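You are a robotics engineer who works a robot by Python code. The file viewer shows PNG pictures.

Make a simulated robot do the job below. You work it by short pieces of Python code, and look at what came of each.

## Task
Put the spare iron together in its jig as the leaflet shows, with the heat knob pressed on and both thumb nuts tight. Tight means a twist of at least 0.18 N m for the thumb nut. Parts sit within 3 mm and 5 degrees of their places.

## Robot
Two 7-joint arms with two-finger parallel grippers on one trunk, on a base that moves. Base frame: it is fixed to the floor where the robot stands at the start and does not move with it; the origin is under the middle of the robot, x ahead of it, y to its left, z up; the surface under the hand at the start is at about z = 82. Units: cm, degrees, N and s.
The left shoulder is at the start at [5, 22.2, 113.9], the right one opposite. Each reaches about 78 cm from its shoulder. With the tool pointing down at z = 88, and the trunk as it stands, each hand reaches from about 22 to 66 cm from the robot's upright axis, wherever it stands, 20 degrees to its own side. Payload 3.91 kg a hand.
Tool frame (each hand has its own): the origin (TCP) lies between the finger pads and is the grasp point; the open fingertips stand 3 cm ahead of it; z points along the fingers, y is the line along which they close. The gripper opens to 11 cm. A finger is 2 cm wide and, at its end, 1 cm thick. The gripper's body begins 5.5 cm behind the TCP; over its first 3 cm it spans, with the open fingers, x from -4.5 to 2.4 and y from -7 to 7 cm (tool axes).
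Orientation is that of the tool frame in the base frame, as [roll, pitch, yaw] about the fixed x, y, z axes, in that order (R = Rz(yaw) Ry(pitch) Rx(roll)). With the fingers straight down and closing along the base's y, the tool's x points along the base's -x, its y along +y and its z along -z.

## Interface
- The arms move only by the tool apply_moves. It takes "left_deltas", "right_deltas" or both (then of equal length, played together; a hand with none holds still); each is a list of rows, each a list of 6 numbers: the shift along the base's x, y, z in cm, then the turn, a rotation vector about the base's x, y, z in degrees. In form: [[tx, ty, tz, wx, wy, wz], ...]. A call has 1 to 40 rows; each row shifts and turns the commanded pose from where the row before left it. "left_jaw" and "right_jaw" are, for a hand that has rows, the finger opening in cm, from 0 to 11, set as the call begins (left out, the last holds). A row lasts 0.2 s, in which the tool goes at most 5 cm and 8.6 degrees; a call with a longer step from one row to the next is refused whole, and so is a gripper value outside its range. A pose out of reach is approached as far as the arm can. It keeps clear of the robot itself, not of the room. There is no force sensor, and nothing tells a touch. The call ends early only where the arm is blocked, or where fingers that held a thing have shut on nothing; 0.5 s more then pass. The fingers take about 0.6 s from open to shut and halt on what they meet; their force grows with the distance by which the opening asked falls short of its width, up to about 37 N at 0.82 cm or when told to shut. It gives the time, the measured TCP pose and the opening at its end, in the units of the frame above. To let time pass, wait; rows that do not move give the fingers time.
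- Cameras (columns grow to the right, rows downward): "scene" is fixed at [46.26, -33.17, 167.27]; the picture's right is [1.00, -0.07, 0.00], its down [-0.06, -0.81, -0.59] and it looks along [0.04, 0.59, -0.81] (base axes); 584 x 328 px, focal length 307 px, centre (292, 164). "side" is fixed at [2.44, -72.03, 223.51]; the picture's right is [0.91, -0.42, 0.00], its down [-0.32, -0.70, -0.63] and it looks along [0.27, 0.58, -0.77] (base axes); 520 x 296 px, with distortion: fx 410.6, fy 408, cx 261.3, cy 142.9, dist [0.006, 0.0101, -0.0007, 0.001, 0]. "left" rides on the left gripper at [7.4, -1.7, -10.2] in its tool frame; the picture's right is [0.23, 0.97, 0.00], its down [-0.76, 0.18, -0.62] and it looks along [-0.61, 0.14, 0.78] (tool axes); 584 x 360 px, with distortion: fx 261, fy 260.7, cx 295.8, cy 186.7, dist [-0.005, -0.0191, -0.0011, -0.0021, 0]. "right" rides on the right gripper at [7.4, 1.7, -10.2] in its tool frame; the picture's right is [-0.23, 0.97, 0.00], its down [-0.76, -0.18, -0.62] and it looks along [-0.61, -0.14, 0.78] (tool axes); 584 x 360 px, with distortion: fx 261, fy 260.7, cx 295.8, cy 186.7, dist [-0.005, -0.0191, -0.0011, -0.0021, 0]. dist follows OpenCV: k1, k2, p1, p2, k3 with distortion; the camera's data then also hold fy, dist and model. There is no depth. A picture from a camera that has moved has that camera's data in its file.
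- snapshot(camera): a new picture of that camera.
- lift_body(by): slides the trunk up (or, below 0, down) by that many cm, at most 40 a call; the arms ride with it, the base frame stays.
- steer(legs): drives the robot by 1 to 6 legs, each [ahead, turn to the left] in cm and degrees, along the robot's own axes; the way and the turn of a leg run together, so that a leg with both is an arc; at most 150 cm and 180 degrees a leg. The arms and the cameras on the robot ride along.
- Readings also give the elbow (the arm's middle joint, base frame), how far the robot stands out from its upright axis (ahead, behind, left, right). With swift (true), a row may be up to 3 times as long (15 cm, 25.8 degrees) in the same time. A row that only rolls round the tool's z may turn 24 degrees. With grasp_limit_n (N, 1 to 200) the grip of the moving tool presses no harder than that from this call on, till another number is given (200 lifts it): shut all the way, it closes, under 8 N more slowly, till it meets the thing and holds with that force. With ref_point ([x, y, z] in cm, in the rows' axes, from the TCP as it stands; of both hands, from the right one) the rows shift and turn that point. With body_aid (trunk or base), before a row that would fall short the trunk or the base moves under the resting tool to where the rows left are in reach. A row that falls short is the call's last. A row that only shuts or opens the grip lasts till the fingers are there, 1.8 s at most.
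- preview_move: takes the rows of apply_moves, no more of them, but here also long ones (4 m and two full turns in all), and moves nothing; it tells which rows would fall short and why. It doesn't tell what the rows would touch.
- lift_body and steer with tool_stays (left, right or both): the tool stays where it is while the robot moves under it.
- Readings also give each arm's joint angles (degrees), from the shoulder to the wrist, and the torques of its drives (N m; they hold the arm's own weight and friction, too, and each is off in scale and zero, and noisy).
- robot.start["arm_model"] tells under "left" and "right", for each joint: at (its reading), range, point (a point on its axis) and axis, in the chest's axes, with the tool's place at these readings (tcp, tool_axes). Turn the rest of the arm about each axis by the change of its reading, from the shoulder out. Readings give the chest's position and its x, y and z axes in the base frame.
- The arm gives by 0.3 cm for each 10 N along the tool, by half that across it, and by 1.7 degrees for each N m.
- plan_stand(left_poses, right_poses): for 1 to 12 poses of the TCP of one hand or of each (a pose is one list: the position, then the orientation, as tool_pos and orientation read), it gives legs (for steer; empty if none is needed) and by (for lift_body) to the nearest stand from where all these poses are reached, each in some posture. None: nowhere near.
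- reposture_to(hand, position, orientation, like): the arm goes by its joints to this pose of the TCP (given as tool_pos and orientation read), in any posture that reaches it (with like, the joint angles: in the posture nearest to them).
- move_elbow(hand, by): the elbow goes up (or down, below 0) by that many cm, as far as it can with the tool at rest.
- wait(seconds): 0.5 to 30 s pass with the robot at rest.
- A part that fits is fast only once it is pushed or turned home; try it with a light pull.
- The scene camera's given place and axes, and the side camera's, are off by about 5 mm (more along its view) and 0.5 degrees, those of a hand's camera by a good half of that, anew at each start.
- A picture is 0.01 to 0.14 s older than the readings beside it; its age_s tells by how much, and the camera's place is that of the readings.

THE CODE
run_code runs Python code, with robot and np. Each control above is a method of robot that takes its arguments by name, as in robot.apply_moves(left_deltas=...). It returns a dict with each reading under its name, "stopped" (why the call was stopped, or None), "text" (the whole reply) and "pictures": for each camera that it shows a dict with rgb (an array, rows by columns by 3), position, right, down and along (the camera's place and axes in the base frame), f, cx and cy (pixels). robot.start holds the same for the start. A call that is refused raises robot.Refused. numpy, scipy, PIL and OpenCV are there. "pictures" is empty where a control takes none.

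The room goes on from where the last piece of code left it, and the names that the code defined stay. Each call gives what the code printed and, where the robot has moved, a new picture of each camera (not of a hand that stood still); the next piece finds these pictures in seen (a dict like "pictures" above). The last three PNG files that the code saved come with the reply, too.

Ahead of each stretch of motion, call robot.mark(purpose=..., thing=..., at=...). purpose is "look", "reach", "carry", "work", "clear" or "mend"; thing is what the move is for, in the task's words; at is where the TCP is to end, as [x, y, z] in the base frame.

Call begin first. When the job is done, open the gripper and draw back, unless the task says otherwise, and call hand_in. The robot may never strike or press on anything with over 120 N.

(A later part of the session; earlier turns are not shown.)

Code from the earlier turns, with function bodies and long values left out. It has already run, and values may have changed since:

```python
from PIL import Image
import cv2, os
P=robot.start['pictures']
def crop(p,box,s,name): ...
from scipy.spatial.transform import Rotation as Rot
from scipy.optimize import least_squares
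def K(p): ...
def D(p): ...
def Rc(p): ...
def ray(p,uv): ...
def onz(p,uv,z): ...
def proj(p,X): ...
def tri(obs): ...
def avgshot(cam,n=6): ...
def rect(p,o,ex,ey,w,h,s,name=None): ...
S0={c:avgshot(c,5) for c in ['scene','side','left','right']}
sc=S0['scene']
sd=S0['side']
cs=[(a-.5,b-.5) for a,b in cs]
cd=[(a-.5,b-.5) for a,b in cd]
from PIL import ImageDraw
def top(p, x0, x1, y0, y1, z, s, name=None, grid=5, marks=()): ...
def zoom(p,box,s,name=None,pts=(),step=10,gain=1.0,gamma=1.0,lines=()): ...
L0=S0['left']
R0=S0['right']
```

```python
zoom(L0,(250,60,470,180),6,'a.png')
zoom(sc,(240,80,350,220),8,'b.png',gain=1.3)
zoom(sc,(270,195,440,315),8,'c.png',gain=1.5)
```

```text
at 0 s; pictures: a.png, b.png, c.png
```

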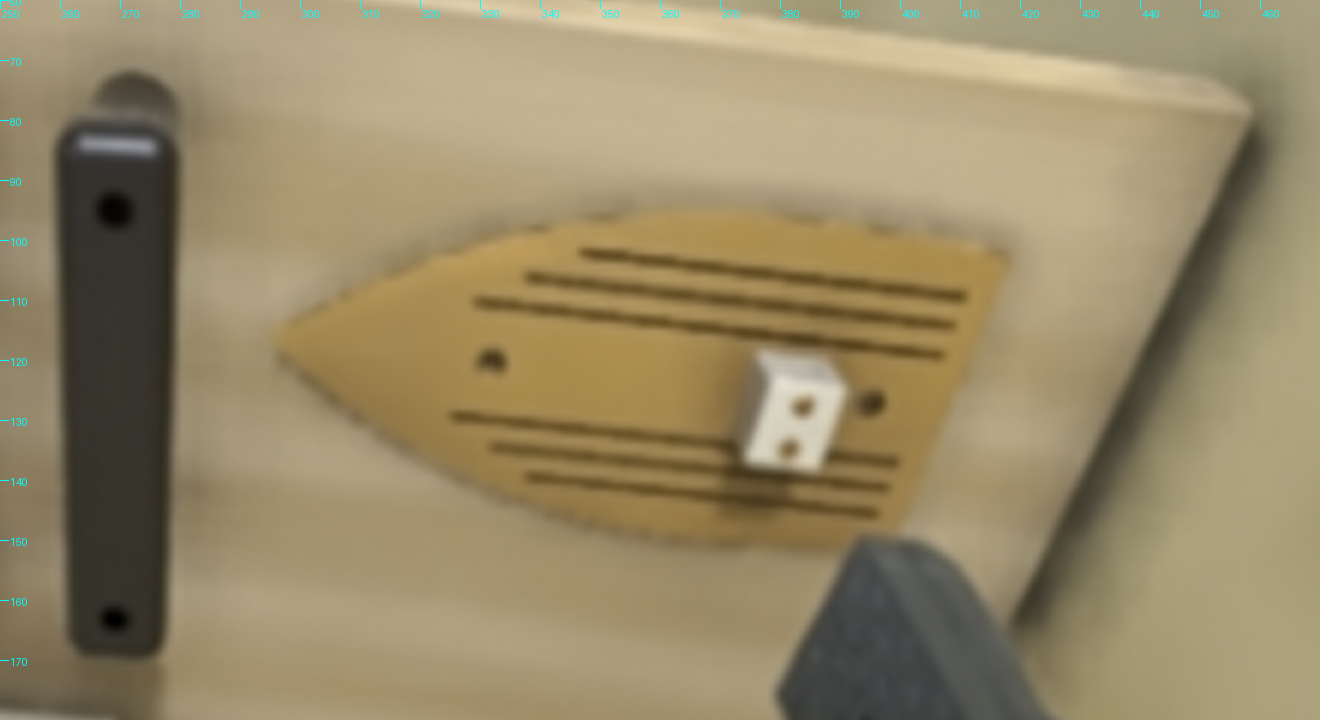

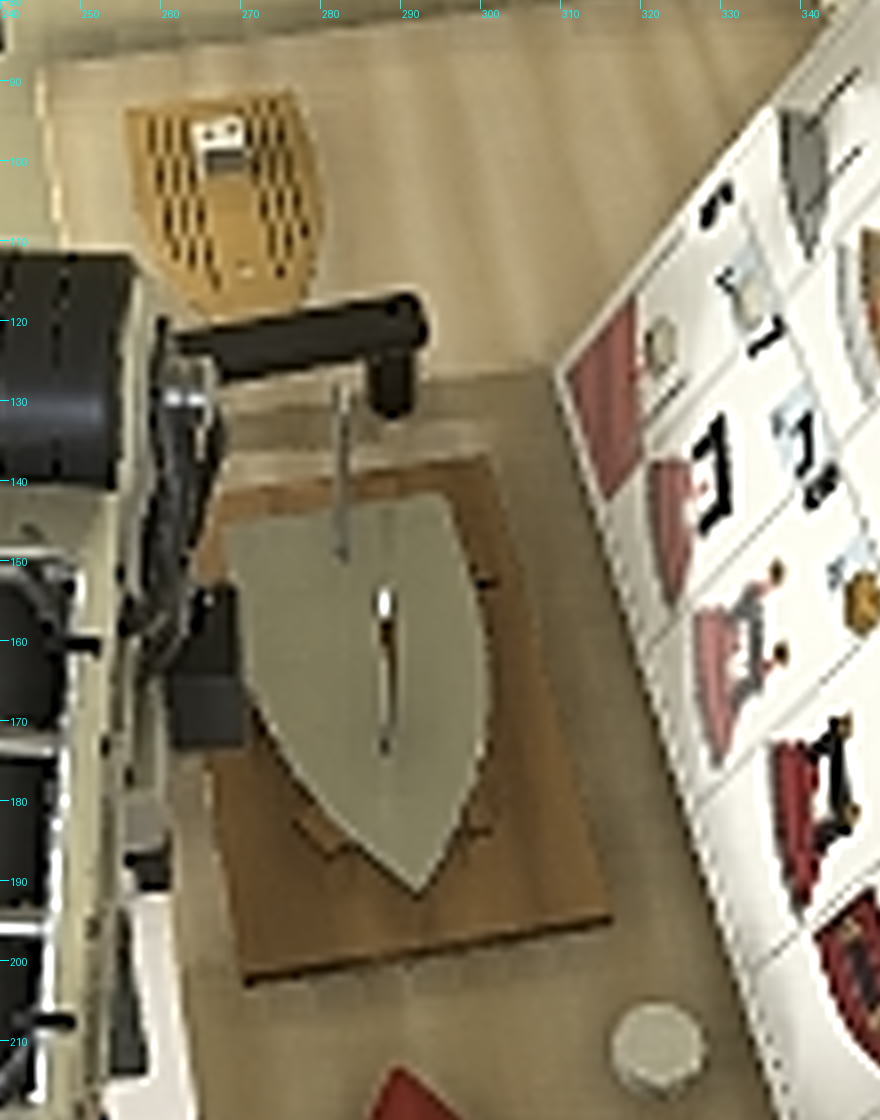

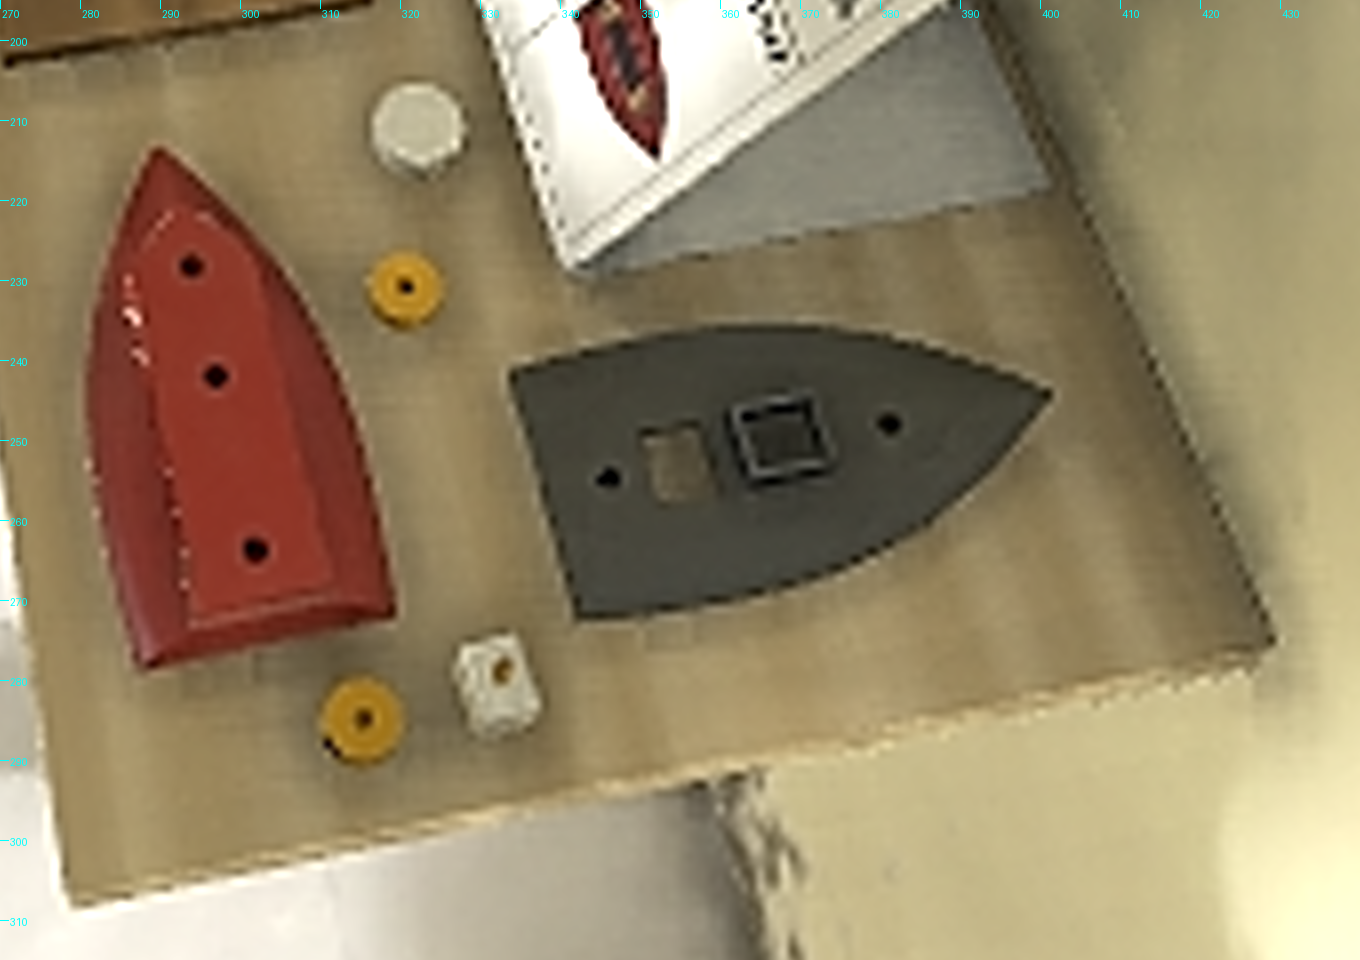

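```python
zoom(sd,(280,160,390,250),10,'a.png',gain=1.5)
zoom(sd,(195,60,305,170),10,'b.png',gain=1.3)
zoom(sd,(80,20,400,296),4,'c.png',gain=1.2,step=20)
```

```text
at 0 s; pictures: a.png, b.png, c.png
```

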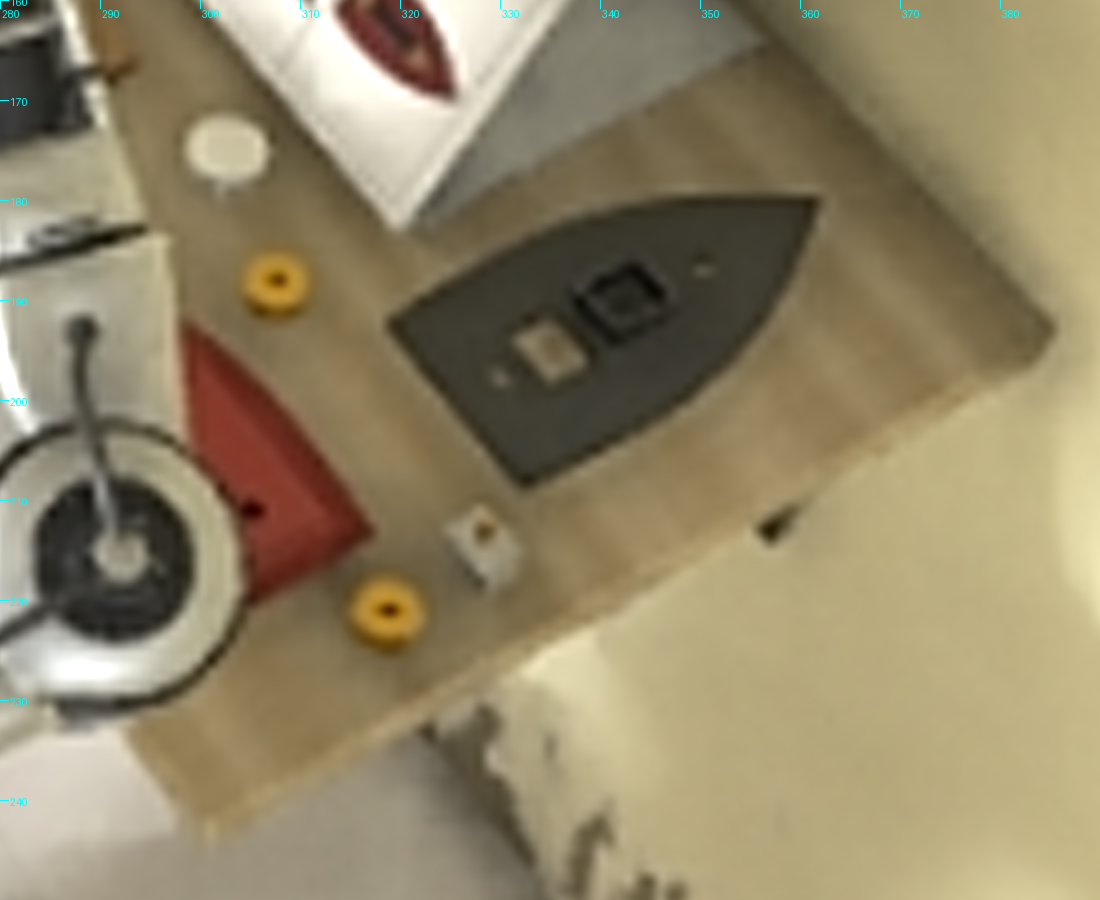

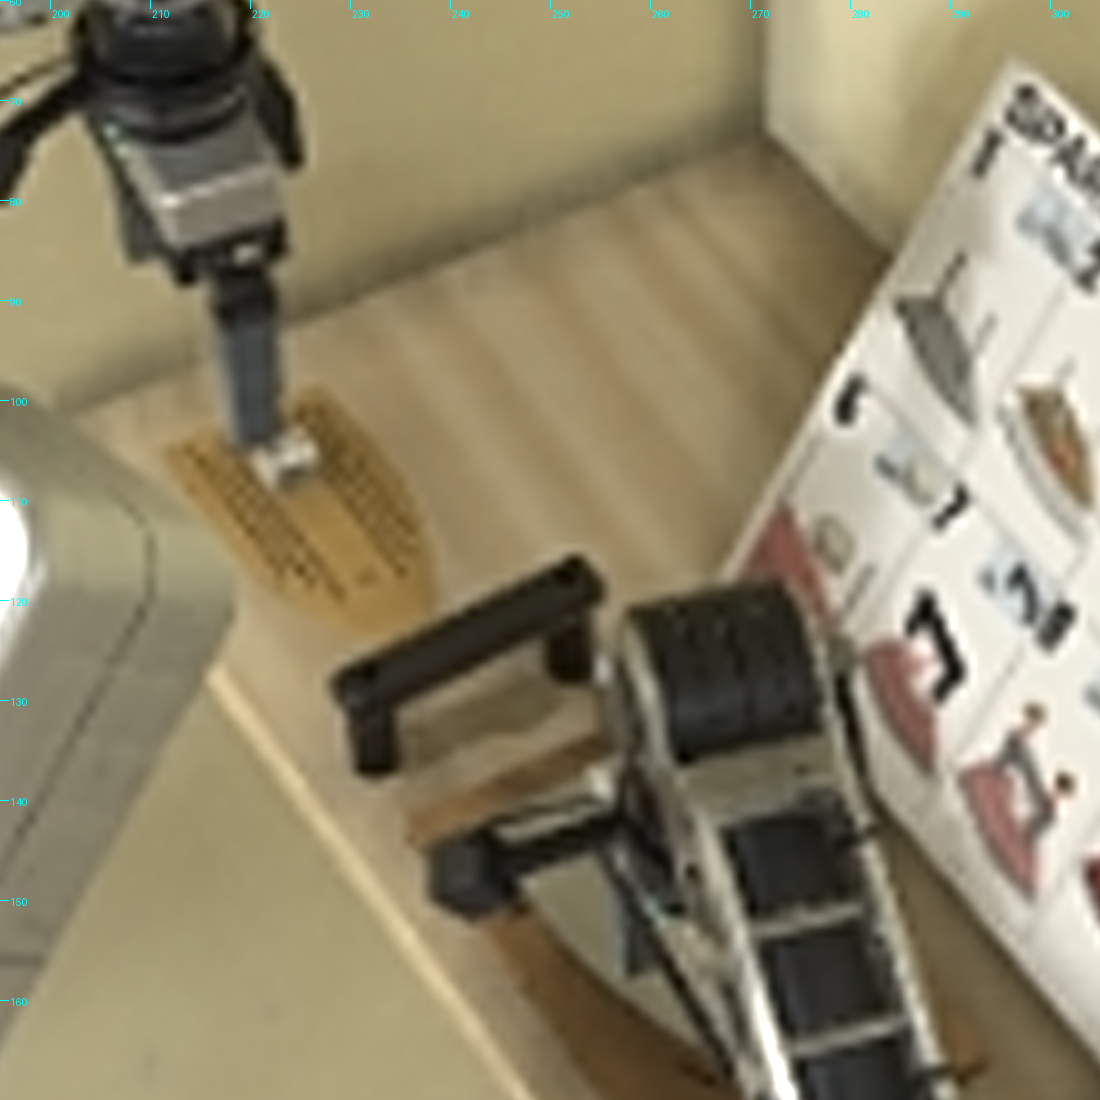

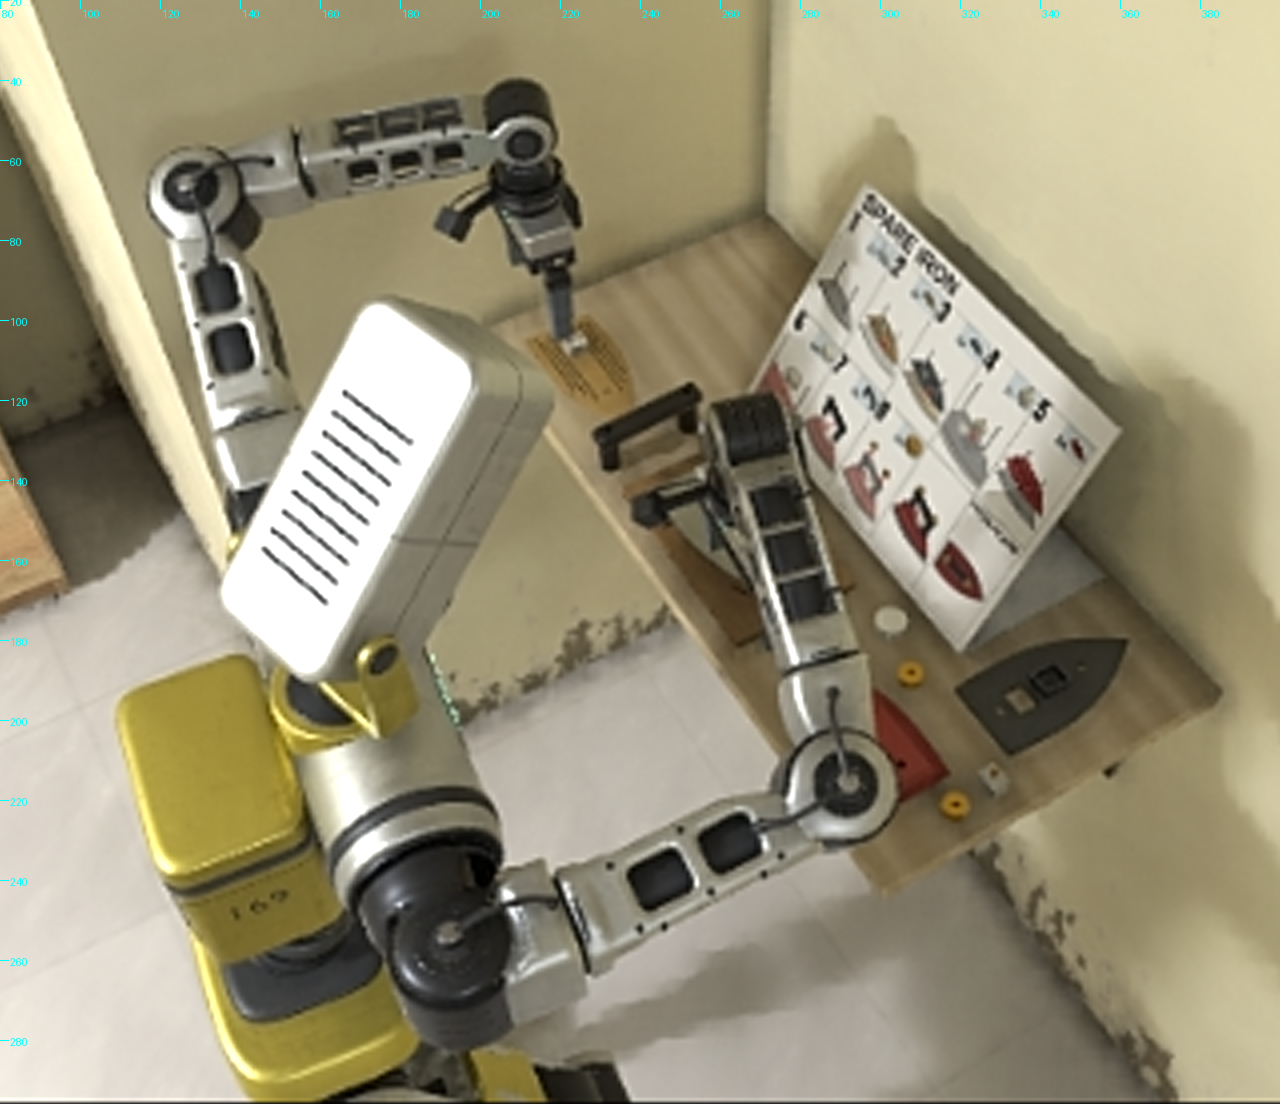

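```python
PICS={'L0':('left',L0),'R0':('right',R0),'sc':('scene',sc),'sd':('side',sd)}
OBS=[]  # (pic, point, uv, sigma)
def add(pic,box,s,d,sig=0.4):
    for k,v in d.items():
        OBS[:]=[o for o in OBS if not(o[0]==pic and o[1]==k)]
        OBS.append((pic,k,np.array([box[0]+v[0]/s,box[1]+v[1]/s]),v[2] if len(v)>2 else sig))
add('L0',(0,30),5,dict(sole_toe=(441,389),sole_hn=(1109,298),sole_hf=(1129,595),sF_b=(675,412,.7),sR_b=(1024,451,.7),sF_t=(453,601,.7),sR_t=(903,641,.7),
  jig_hn=(1204,205),jig_hf=(1212,649,.7),jig_tn=(299,119,.7),nutA=(79,508),knob=(299,579),cov_toe=(238,281,.7),pl_hl=(52,567,.7),h_n=(1345,325),h_f=(1345,665),lf_r=(173,647,.7),lf_l=(1347,750,.7)))
add('L0',(250,60),6,dict(el_F=(491,361),el_R=(871,403),el_toe=(272,346,.7),el_hn=(1013,258,.7),el_t1=(803,406),el_t2=(789,448),tab_ln=(1253,113,1)))
add('R0',(340,0),6,dict(sole_toe=(308,713),sole_hn=(1312,177),sole_hf=(1231,631),sF_b=(630,617,.7),sR_b=(1141,460,.7),sF_t=(923,865,.7),jig_hf=(1295,688,.7),jig_tn=(160,404,.7),jig_tf=(257,978,.7),lf_l=(1440,775,.7)))
add('R0',(150,90),6,dict(nutA=(926,520),knob=(1180,512),cov_toe=(1139,150,.7),cov_F=(889,283),cov_M=(722,339),cov_R=(488,418),pl_hl=(843,613,.7),pl_hr=(566,692,.7),pl_R=(732,711),lf_r=(982,659,.7),tab_rn=(28,192,.7),th_t=(431,695,.7),cov_hn=(331,248,.7),cov_hf=(506,525,.7)))
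add('sc',(240,80),8,dict(sole_toe=(417,890),sole_hn=(225,526,.7),sole_hf=(442,491,.7),sF_b=(385,750,.7),sR_b=(343,558,.7),sF_t=(385,590,.7),sR_t=(341,385,1),jig_hf=(487,454,.7),jig_tn=(246,975,.7),jig_tf=(612,912,.7),el_F=(247,271),el_hn=(124,108,.7),el_t1=(207,135,.7),el_t2=(230,130,.7),lf_l=(555,373,.7),h_f=(400,306,1),tab_ln=(42,68,1.5)))
add('sc',(270,195),8,dict(nutA=(406,287),nutB=(364,718),knob=(418,124),cov_toe=(158,145,.7),cov_F=(191,266),cov_M=(216,376),cov_R=(255,549),pl_hl=(507,372),pl_hr=(577,619),pl_toe=(1054,394),pl_R=(608,477),pl_F=(890,424),lf_r=(568,266,.7),tab_rn=(72,905,.7),tab_rf=(1277,642,1),th_t=(503,663,.7),cov_hn=(140,670,.7),cov_hf=(397,614,.7)))
add('sd',(280,160),10,dict(nutA=(277,279),nutB=(388,609),knob=(228,148),cov_R=(251,510),pl_hl=(387,322),pl_hr=(524,488),pl_toe=(822,198),pl_R=(501,375),pl_F=(704,266),lf_r=(401,232,.7),tab_rn=(207,835,1),tab_rf=(1057,325,1),th_t=(485,526,.7),cov_hf=(376,531,.7)))
add('sd',(195,60),10,dict(el_F=(366,577),el_hn=(163,447,.7),h_n=(368,671,.7),h_f=(572,573,.7),tab_ln=(72,417,1.5),jig_hn=(402,825,1)))
OBS+= [('sc','lf_tl',np.array(cs[0]),.7),('sd','lf_tl',np.array(cd[0]),.7),('sc','lf_tr',np.array(cs[1]),.7),('sd','lf_tr',np.array(cd[1]),.7)]
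CAMS=['left','right','scene','side']
CAL={c:np.zeros(6) for c in CAMS}
def corr(p,cam,e=None):
    e=CAL[cam] if e is None else e
    R=Rc(p); q=dict(p)
    q['position']=np.array(p['position'])+R.T@e[:3]
    R2=Rot.from_rotvec(np.radians(e[3:])).as_matrix().T@R
    q['right'],q['down'],q['along']=R2
    return q
def fproj(p,X):
    Xc=(np.array(X,float).reshape(-1,3)-p['position'])@np.array([p['right'],p['down'],p['along']]).T
    x=Xc[:,0]/Xc[:,2];y=Xc[:,1]/Xc[:,2];k1,k2,p1,p2,k3=D(p);r2=x*x+y*y;g=1+k1*r2+k2*r2*r2
    return np.stack([p['f']*(x*g+2*p1*x*y+p2*(r2+2*x*x))+p['cx'],p.get('fy',p['f'])*(y*g+p1*(r2+2*y*y)+2*p2*x*y)+p['cy']],1)
PT={}
CONS=[]
def bundle(verbose=True):
    names=sorted({o[1] for o in OBS})
    x0=[]
    for n in names:
        ob=[(corr(PICS[o[0]][1],PICS[o[0]][0]),o[2]) for o in OBS if o[1]==n]
        x0.append(PT[n] if n in PT else (tri(ob)[0] if len(ob)>1 else onz(*ob[0],83)))
    X0=np.array(x0)
    x0=np.r_[np.concatenate([CAL[c] for c in CAMS]),X0.ravel()]
    grp={k:[o for o in OBS if o[0]==k] for k in PICS}
    grp={k:(np.array([names.index(o[1]) for o in g]),np.array([o[2] for o in g]),np.array([o[3] for o in g])) for k,g in grp.items() if g}
    def f(x,rep=False):
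        E={c:x[6*i:6*i+6] for i,c in enumerate(CAMS)};X=x[24:].reshape(-1,3);r=[]
        for k,(ix,uv,sg) in grp.items():
            cam,p=PICS[k]; e=fproj(corr(p,cam,E[cam]),X[ix])-uv; r.append((e/sg[:,None]).ravel())
            if rep: print(k,'rms %.2f'%np.sqrt((e**2).mean()),[(names[i],np.round(a,1).tolist()) for i,a,s_ in zip(ix,e,sg) if np.abs(a).max()>2.2*s_])
        for c in CAMS:
            sg=np.array([.25,.25,.3,.3,.3,.3]) if c in('left','right') else np.array([.5,.5,.9,.5,.5,.5])
            r.append(E[c]/sg)
        d=dict(zip(names,X))
        for c in CONS: r.append(np.atleast_1d(c(d)))
        r.append(((X-X0)/50).ravel())
        return np.concatenate(r)
    s=least_squares(f,x0,loss='soft_l1',f_scale=1.5)
    f(s.x,True)
    C=np.linalg.inv(s.jac.T@s.jac); sdv=np.sqrt(np.diag(C))
    for i,c in enumerate(CAMS): CAL[c]=s.x[6*i:6*i+6]; print(c,CAL[c].round(2),sdv[6*i:6*i+6].round(2))
    for i,n in enumerate(names):
        PT[n]=s.x[24+3*i:27+3*i]
        if verbose is True or (verbose and any(n.startswith(v) for v in verbose)): print(n,PT[n].round(2),sdv[24+3*i:27+3*i].round(2))
np.set_printoptions(suppress=True,linewidth=160)
CONS+=[lambda d:(d['sF_b']-d['sF_t'])[:2]/.03,lambda d:(d['sR_b']-d['sR_t'])[:2]/.03,lambda d:(d['sF_t']-d['sR_t'])[2]/.03,
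 lambda d:np.array([d[k][2]-d['sole_toe'][2] for k in['sole_hn','sole_hf','sF_b','sR_b']])/.04,
 lambda d:np.array([d[k][2]-d['jig_hn'][2] for k in['jig_hf','jig_tn','jig_tf']])/.05,
 lambda d:np.array([d[k][2]-d['el_F'][2] for k in['el_R','el_toe','el_hn']])/.04,
 lambda d:np.array([d[k][2]-d['pl_F'][2] for k in['pl_R','pl_toe','pl_hl','pl_hr']])/.04,
 lambda d:np.array([d[k][2]-d['cov_F'][2] for k in['cov_R','cov_M']])/.03,
 lambda d:np.array([d[k][2]-d['tab_rn'][2] for k in['tab_rf','tab_ln']])/.1,
 lambda d:np.array([d['h_n'][2]-d['h_f'][2],d['nutA'][2]-d['nutB'][2],d['el_t1'][2]-d['el_t2'][2]])/.03,
 lambda d:np.array([np.linalg.norm(d[a]-d[b])-np.linalg.norm(d['sF_b']-d['sR_b']) for a,b in[('el_F','el_R'),('pl_F','pl_R'),('cov_F','cov_R'),('h_n','h_f')]])/.02]
bundle()
print(np.linalg.norm(PT['sF_b']-PT['sR_b']))
```

```text
L0 rms 0.22 []
R0 rms 0.20 []
sc rms 0.24 []
sd rms 0.49 []
left [ 0.03 -0.01  0.18 -0.12  0.01  0.17] [0.22 0.2  0.25 0.22 0.2  0.18]
right [ 0.    0.05 -0.19  0.03  0.07 -0.22] [0.2  0.2  0.24 0.21 0.19 0.18]
scene [-0.14  0.21 -0.21 -0.28 -0.01  0.08] [0.39 0.38 0.43 0.22 0.23 0.24]
side [ 0.06  0.03  0.15 -0.09 -0.12 -0.  ] [0.45 0.46 0.74 0.16 0.16 0.23]
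cov_F [49.22  3.12 85.13] [0.26 0.22 0.33]
cov_M [49.77 -1.   85.13] [0.26 0.23 0.33]
cov_R [50.58 -7.12 85.13] [0.27 0.25 0.33]
cov_hf [55.26 -8.93 82.81] [0.31 0.27 0.4 ]
cov_hn [ 46.55 -10.07  82.67] [0.28 0.28 0.42]
cov_toe [48.46  9.27 82.6 ] [0.26 0.22 0.36]
el_F [44.08 51.83 82.97] [0.28 0.3  0.43]
el_R [42.89 62.09 82.97] [0.3  0.35 0.43]
el_hn [38.4  63.8  82.97] [0.29 0.39 0.43]
el_t1 [42.6 59.4 85. ] [0.31 0.38 0.53]
el_t2 [43.77 59.55 85.  ] [0.32 0.38 0.53]
el_toe [44.98 46.14 82.97] [0.3  0.27 0.43]
h_f [50.63 43.36 88.41] [0.29 0.24 0.39]
h_n [40.45 41.67 88.41] [0.26 0.23 0.39]
jig_hf [54.48 38.94 83.44] [0.29 0.25 0.34]
jig_hn [39.85 37.24 83.44] [0.24 0.22 0.34]
jig_tf [57.32 14.76 83.45] [0.31 0.23 0.34]
jig_tn [42.8  13.15 83.45] [0.25 0.21 0.34]
knob [58.28  8.98 83.68] [0.28 0.22 0.34]
lf_l [58.1  44.24 82.94] [0.32 0.29 0.39]
lf_r [62.9   2.85 82.99] [0.32 0.25 0.38]
lf_tl [ 73.01  45.77 108.6 ] [0.8  1.72 1.41]
lf_tr [ 78.88   5.31 107.38] [2.05 2.29 3.51]
nutA [56.95  2.38 83.79] [0.28 0.23 0.34]
nutB [ 53.69 -12.44  83.79] [0.29 0.27 0.34]
pl_F [73.54 -3.65 82.81] [0.35 0.28 0.35]
pl_R [63.28 -4.83 82.82] [0.31 0.26 0.35]
pl_hl [60.37 -0.69 82.81] [0.3  0.25 0.35]
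pl_hr [61.42 -9.53 82.81] [0.31 0.27 0.35]
pl_toe [79.65 -2.96 82.81] [0.39 0.3  0.35]
sF_b [49.   22.58 84.32] [0.25 0.2  0.32]
sF_t [49.   22.58 95.17] [0.24 0.2  0.28]
sR_b [47.81 32.84 84.32] [0.25 0.21 0.32]
sR_t [47.81 32.84 95.16] [0.25 0.21 0.28]
sole_hf [52.25 36.15 84.3 ] [0.27 0.23 0.32]
sole_hn [42.72 35.   84.3 ] [0.24 0.22 0.32]
sole_toe [49.76 15.83 84.31] [0.25 0.21 0.32]
tab_ln [34.02 68.43 81.82] [0.31 0.46 0.41]
tab_rf [ 85.19 -11.73  81.82] [0.51 0.39 0.41]
tab_rn [ 43.86 -16.98  81.82] [0.28 0.3  0.4 ]
th_t [ 58.16 -11.64  85.88] [0.31 0.28 0.38]
10.327945746785709
at 0 s; pictures: none, as the robot has not moved
```

```python
def plane(p,o,ex,ey,a0,a1,b0,b1,s,name=None,grid=2,gain=1.0,gamma=1.0,marks=()):
    # right = ex (a), up = ey (b)
    o,ex,ey=map(lambda v:np.array(v,float),(o,ex,ey))
    im=rect(p,o+a0*ex+b1*ey,ex,-ey,a1-a0,b1-b0,s).astype(float)
    im=Image.fromarray((255*(np.clip(im*gain,0,255)/255)**gamma).astype(np.uint8))
    d=ImageDraw.Draw(im,'RGBA')
    if grid:
        for a in np.arange(np.ceil(a0/grid)*grid,a1+1e-6,grid):
            d.line([((a-a0)*s,0),((a-a0)*s,im.height)],fill=(0,255,255,60)); d.text(((a-a0)*s+2,2),'%g'%a,fill=(255,0,255,255))
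        for b in np.arange(np.ceil(b0/grid)*grid,b1+1e-6,grid):
            d.line([(0,(b1-b)*s),(im.width,(b1-b)*s)],fill=(0,255,255,60)); d.text((2,(b1-b)*s),'%g'%b,fill=(255,0,255,255))
    for m in marks:
        u,v=(m[0]-a0)*s,(b1-m[1])*s
        d.line([(u-6,v),(u+6,v)],fill=(0,255,0,255));d.line([(u,v-6),(u,v+6)],fill=(0,255,0,255))
    if name: im.save(name)
    return im
scc=corr(sc,'scene');sdc=corr(sd,'side')
plane(scc,[35.6,42,111.34],[1,0,0],[0,0,1],-16,10,-8,26,28,'a.png',gamma=.7)
plane(scc,[40.04,6.5,106.83],[1,0,0],[0,0,1],-16,10,-8,26,28,'b.png',gamma=.7)
zoom(sc,(130,0,360,230),5,'c.png',gamma=.8)
for uv in [(203,199),(220,196)]: print(onz(scc,uv,0))
for uv in [(196,201),(245,178)]: print(onz(sdc,uv,0))
```

```text
[-2.32625339 64.65690801  0.        ]
[ 8.07392611 66.03201374  0.        ]
[21.17594741 67.89051815  0.        ]
[56.13996248 71.12838019  0.        ]
at 0 s; pictures: a.png, b.png, c.png
```

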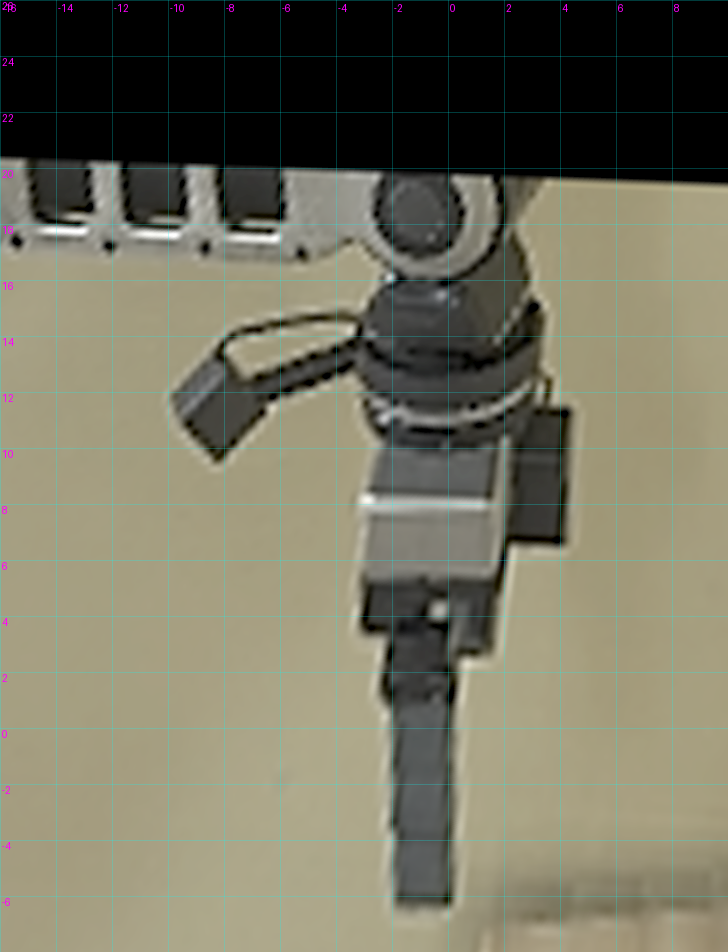

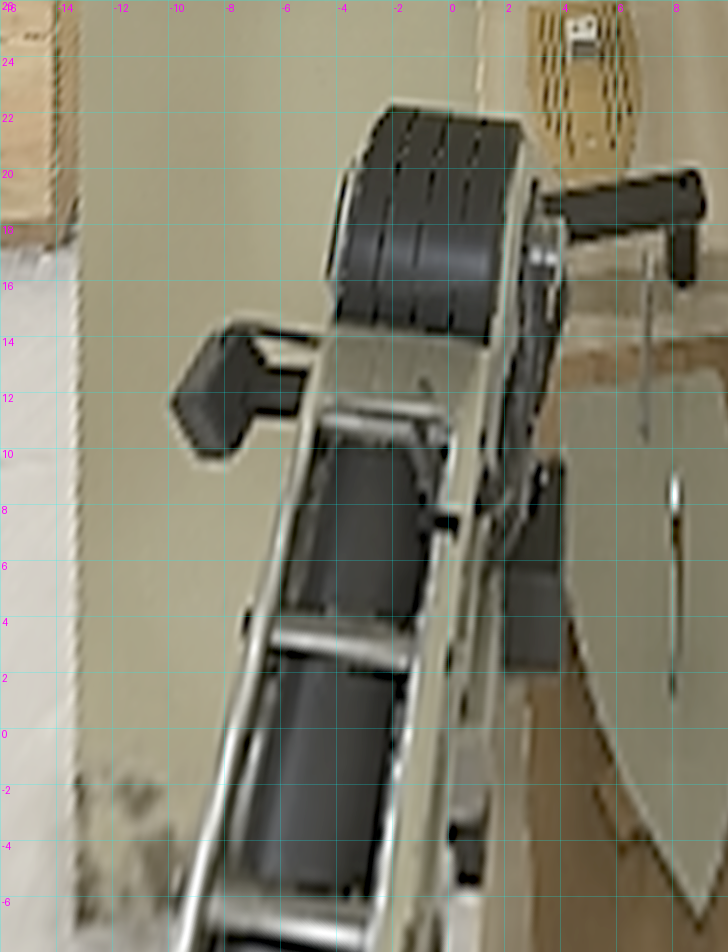

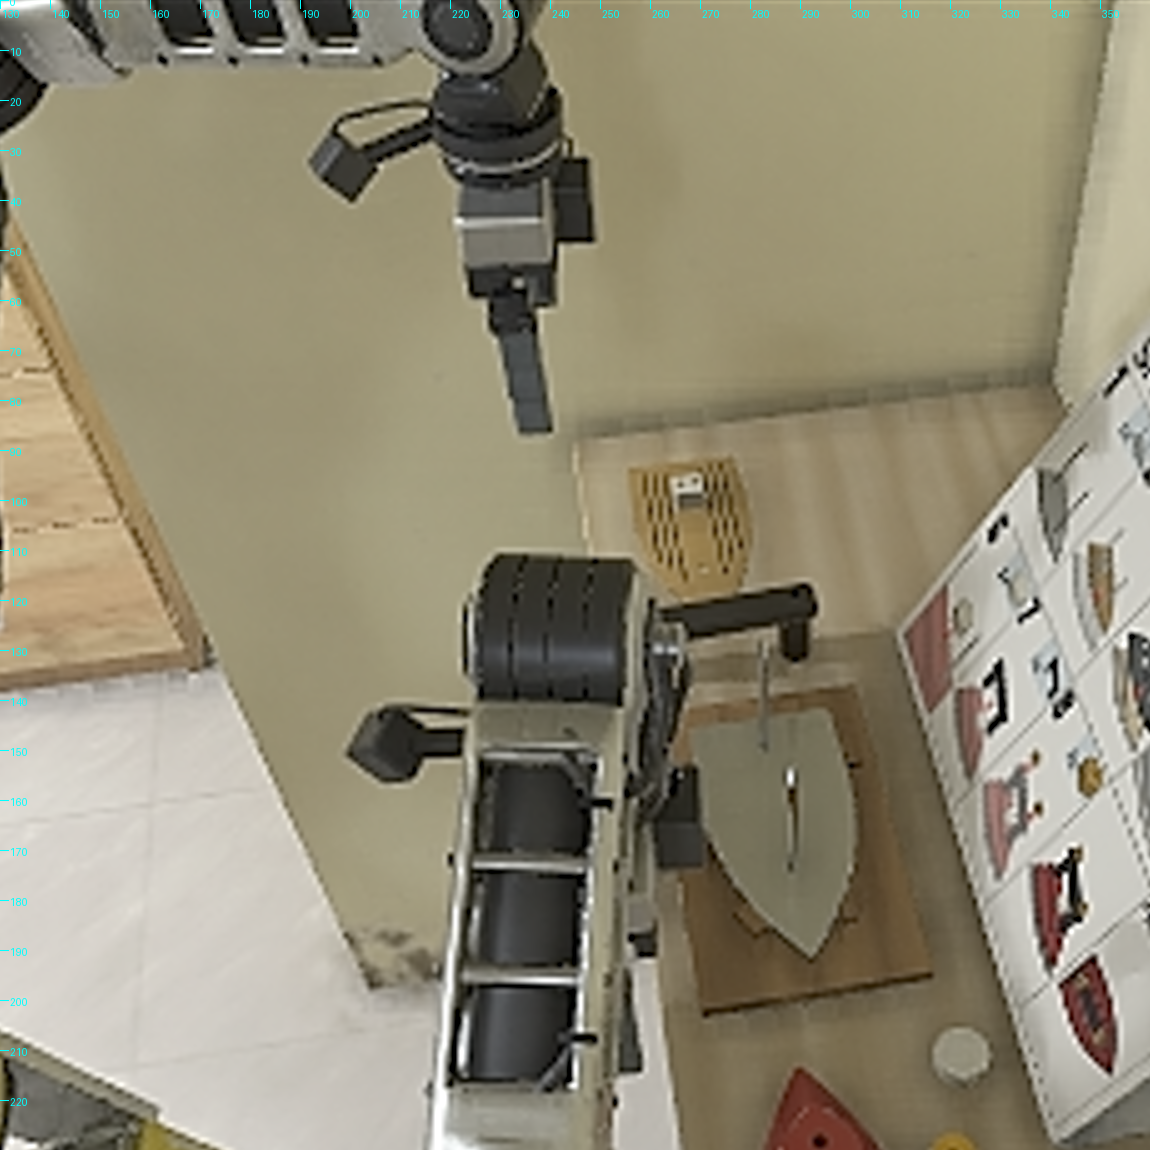

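```python
def RT(yaw,pitch=0,roll=180): return Rot.from_euler('xyz',[roll,pitch,yaw],degrees=True)
ST=robot.start
CMD={h:[np.array(ST[h+'_tool_pos'],float),Rot.from_euler('xyz',ST[h+'_orientation'],degrees=True)] for h in('left','right')}
def meas(h,r=None):
    r=r or ST
    return np.array(r[h+'_tool_pos'],float),Rot.from_euler('xyz',r[h+'_orientation'],degrees=True)
def path(h,way,R=None,n=None,v=2.5,w=7.0,dyaw=None,rnd=3.0,rspan=(0,1)):
    p0,R0_=CMD[h]; pts=[p0]+[np.array(q,float) for q in way]
    dense=[pts[0]]
    for i in range(1,len(pts)-1):
        a,b,c=pts[i-1:i+2]; ra=min(rnd,np.linalg.norm(a-b)/2); rc=min(rnd,np.linalg.norm(c-b)/2)
        A=b+(a-b)/np.linalg.norm(a-b)*ra; C=b+(c-b)/np.linalg.norm(c-b)*rc
        dense+=[(1-t)**2*A+2*t*(1-t)*b+t*t*C for t in np.linspace(0,1,12)]
    dense=np.array(dense+[pts[-1]]); sl=np.r_[0,np.cumsum(np.linalg.norm(np.diff(dense,axis=0),axis=1)+1e-9)]
    R=R0_ if R is None else R
    if dyaw is None:
        rv=(R*R0_.inv()).as_rotvec(); Rf=lambda s:Rot.from_rotvec(rv*s)*R0_
    else:
        rest=(Rot.from_euler('z',-dyaw,degrees=True)*R*R0_.inv()).as_rotvec()
        Rf=lambda s:Rot.from_euler('z',dyaw*s,degrees=True)*Rot.from_rotvec(rest*s)*R0_
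    def make(n):
        k=np.arange(n)+.5; ramp=max(1,min(3,n/3)); vv=np.minimum(1,np.minimum(k,n-k)/ramp); s=np.r_[0,np.cumsum(vv)]/vv.sum()
        Pp=np.stack([np.interp(s*sl[-1],sl,dense[:,j]) for j in range(3)],1)
        Rs=[Rf(np.clip((x-rspan[0])/(rspan[1]-rspan[0]),0,1)) for x in s]
        return np.array([np.r_[Pp[i+1]-Pp[i],np.degrees((Rs[i+1]*Rs[i].inv()).as_rotvec())] for i in range(n)])
    if n: return make(n)
    for n in range(1,200):
        rows=make(n)
        if np.linalg.norm(rows[:,:3],axis=1).max()<=v and np.linalg.norm(rows[:,3:],axis=1).max()<=w: return rows
def show(hs=('left','right')):
    for h in hs:
        p,R=meas(h)
        print(h,p,ST[h+'_orientation'],'open',ST[h+'_opening'],'| err',(p-CMD[h][0]).round(2),np.degrees((R*CMD[h][1].inv()).as_rotvec()).round(2))
        print('   q',ST[h+'_joint angles'],'tq',ST[h+'_joint torques'],'elb',ST[h+'_elbow'])
    print('t',ST['clock'],'stopped',ST['stopped'],'chest',ST['chest position'])
LOG=[]
def play(left=None,right=None,quiet=False,**kw):
    global ST
    a={}
    for h,rows in(('left',left),('right',right)):
        if rows is not None: a[h+'_deltas']=np.array(rows,float).tolist()
    ST=robot.apply_moves(**a,**kw); LOG.append(ST)
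    hs=[]
    for h,rows in(('left',left),('right',right)):
        if rows is not None:
            hs.append(h)
            for r in np.array(rows,float):
                CMD[h][0]=CMD[h][0]+r[:3]; CMD[h][1]=Rot.from_rotvec(np.radians(r[3:]))*CMD[h][1]
    if not quiet or ST['stopped']: show(hs)
    if ST['stopped']: print(ST['text'])
    return ST
blk=(PT['el_t1']+PT['el_t2'])/2
rows=path('left',[[blk[0]+.05,blk[1]-.6,100],[blk[0]+.05,blk[1]-.6,92.5]],RT(96.6,-8),rspan=(0,.85))
print(len(rows)); print(robot.preview_move(left_deltas=rows.tolist())['text'])
r=robot.plan_stand(left_poses=[[45.5,42.5,89,180,0,-170.6],[48.4,27.7,104,180,0,96.6],[48.4,27.7,94,180,0,96.6]],
  right_poses=[[69.7,-4.1,85.3,180,0,6.6],[69.7,-4.1,95,180,0,6.6],[48.5,26.5,100,180,0,-83.4],[48.5,26.5,87.5,180,0,-83.4],[58.2,-11.6,86,180,0,-83],[49.9,-2,86,180,0,97.6],[47.8,32.8,100,180,0,-83.4],[47.8,32.8,96,180,0,-83.4]])
print(r['text'])
```

```text
18
every row is in reach
legs: [[0.0, 33.7], [27.04, 0.0], [0.0, -33.7]]
by: 10.0
at 0 s; pictures: scene, side
```

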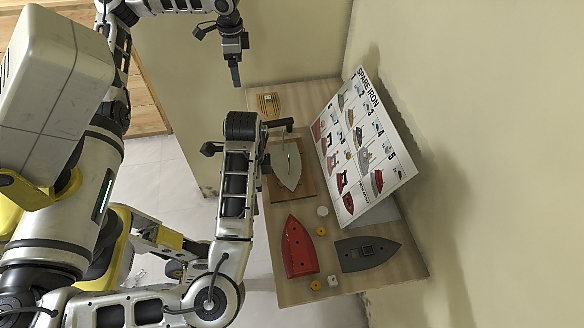

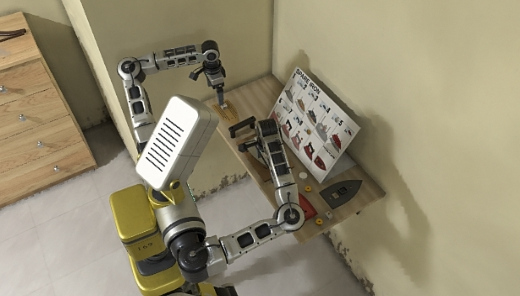

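```python
robot.mark(purpose='reach',thing='heating element',at=[43.2,59.0,86.2])
r=play(left=rows,left_jaw=5.0)
def shot(name,cam,n=4):
    p=avgshot(cam,n); p['st']={k:v for k,v in ST.items() if k!='pictures'}; PICS[name]=(cam,p); return p
def C(name): return corr(PICS[name][1],PICS[name][0])
L1=shot('L1','left')
zoom(L1,(0,0,584,360),2.5,'a.png',pts=fproj(C('L1'),[PT[k] for k in PT if k[:2] in('el','h_','sF','sR')]),step=20)
print({k:v for k,v in L1.items() if k not in('rgb','st')})
```

```text
left [43.27 58.94 92.57] [180.0, -8.0, 96.6] open 4.97 | err [0.04 0.06 0.07] [ 0. -0. -0.]
   q [-53.7, 116.1, 25.0, 65.5, 110.0, -68.7, -92.8] tq [8.12, 6.63, 3.55, -3.19, -0.24, 0.36, 0.08] elb [17.36, 48.5, 120.82]
t 4.0 stopped None chest [-0.04, -0.07, 113.96]
{'position': array([ 40.83,  64.31, 103.75]), 'right': array([0.9412, 0.3362, 0.0322]), 'down': array([ 0.2733, -0.8141,  0.5124]), 'along': array([ 0.1985, -0.4735, -0.8582]), 'f': 261.0, 'cx': 295.8, 'cy': 186.7, 'fy': 260.7, 'dist': array([-0.005 , -0.0191, -0.0011, -0.0021,  0.    ]), 'model': 'radial', 'age_s': 0.047}
at 4 s; pictures: scene, left, side, a.png
```

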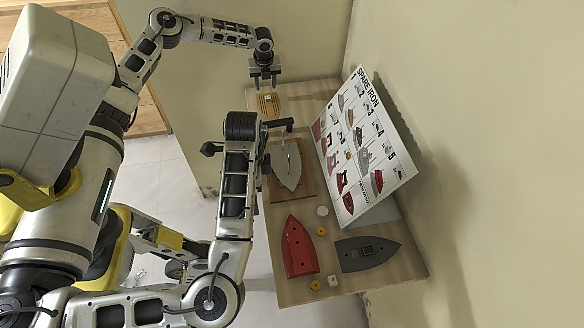

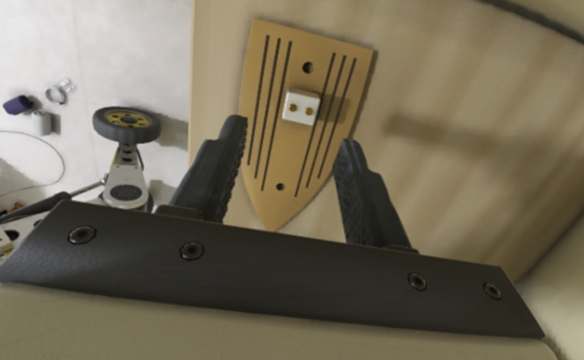

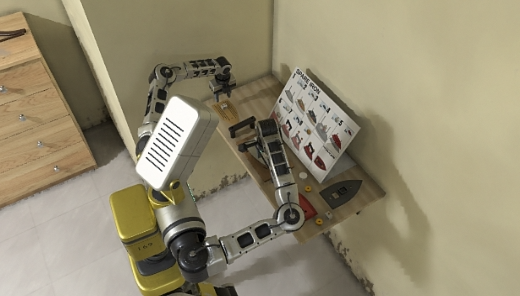

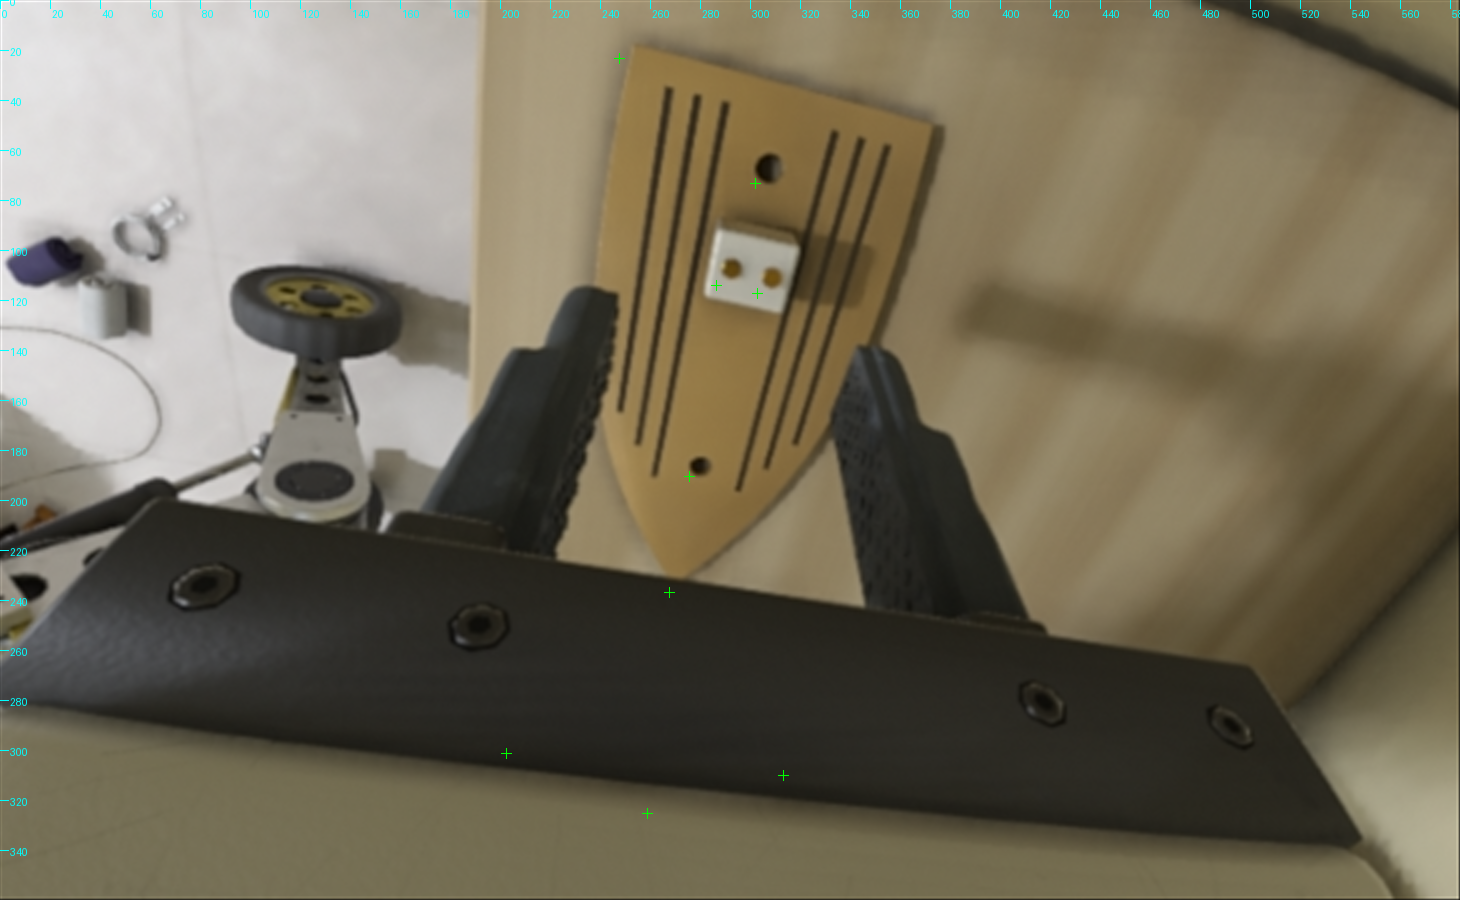

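```python
zoom(L1,(220,10,390,150),8,'a.png')
zoom(L1,(200,105,380,240),8,'b.png',gamma=.8)
```

```text
at 4 s; pictures: a.png, b.png
```

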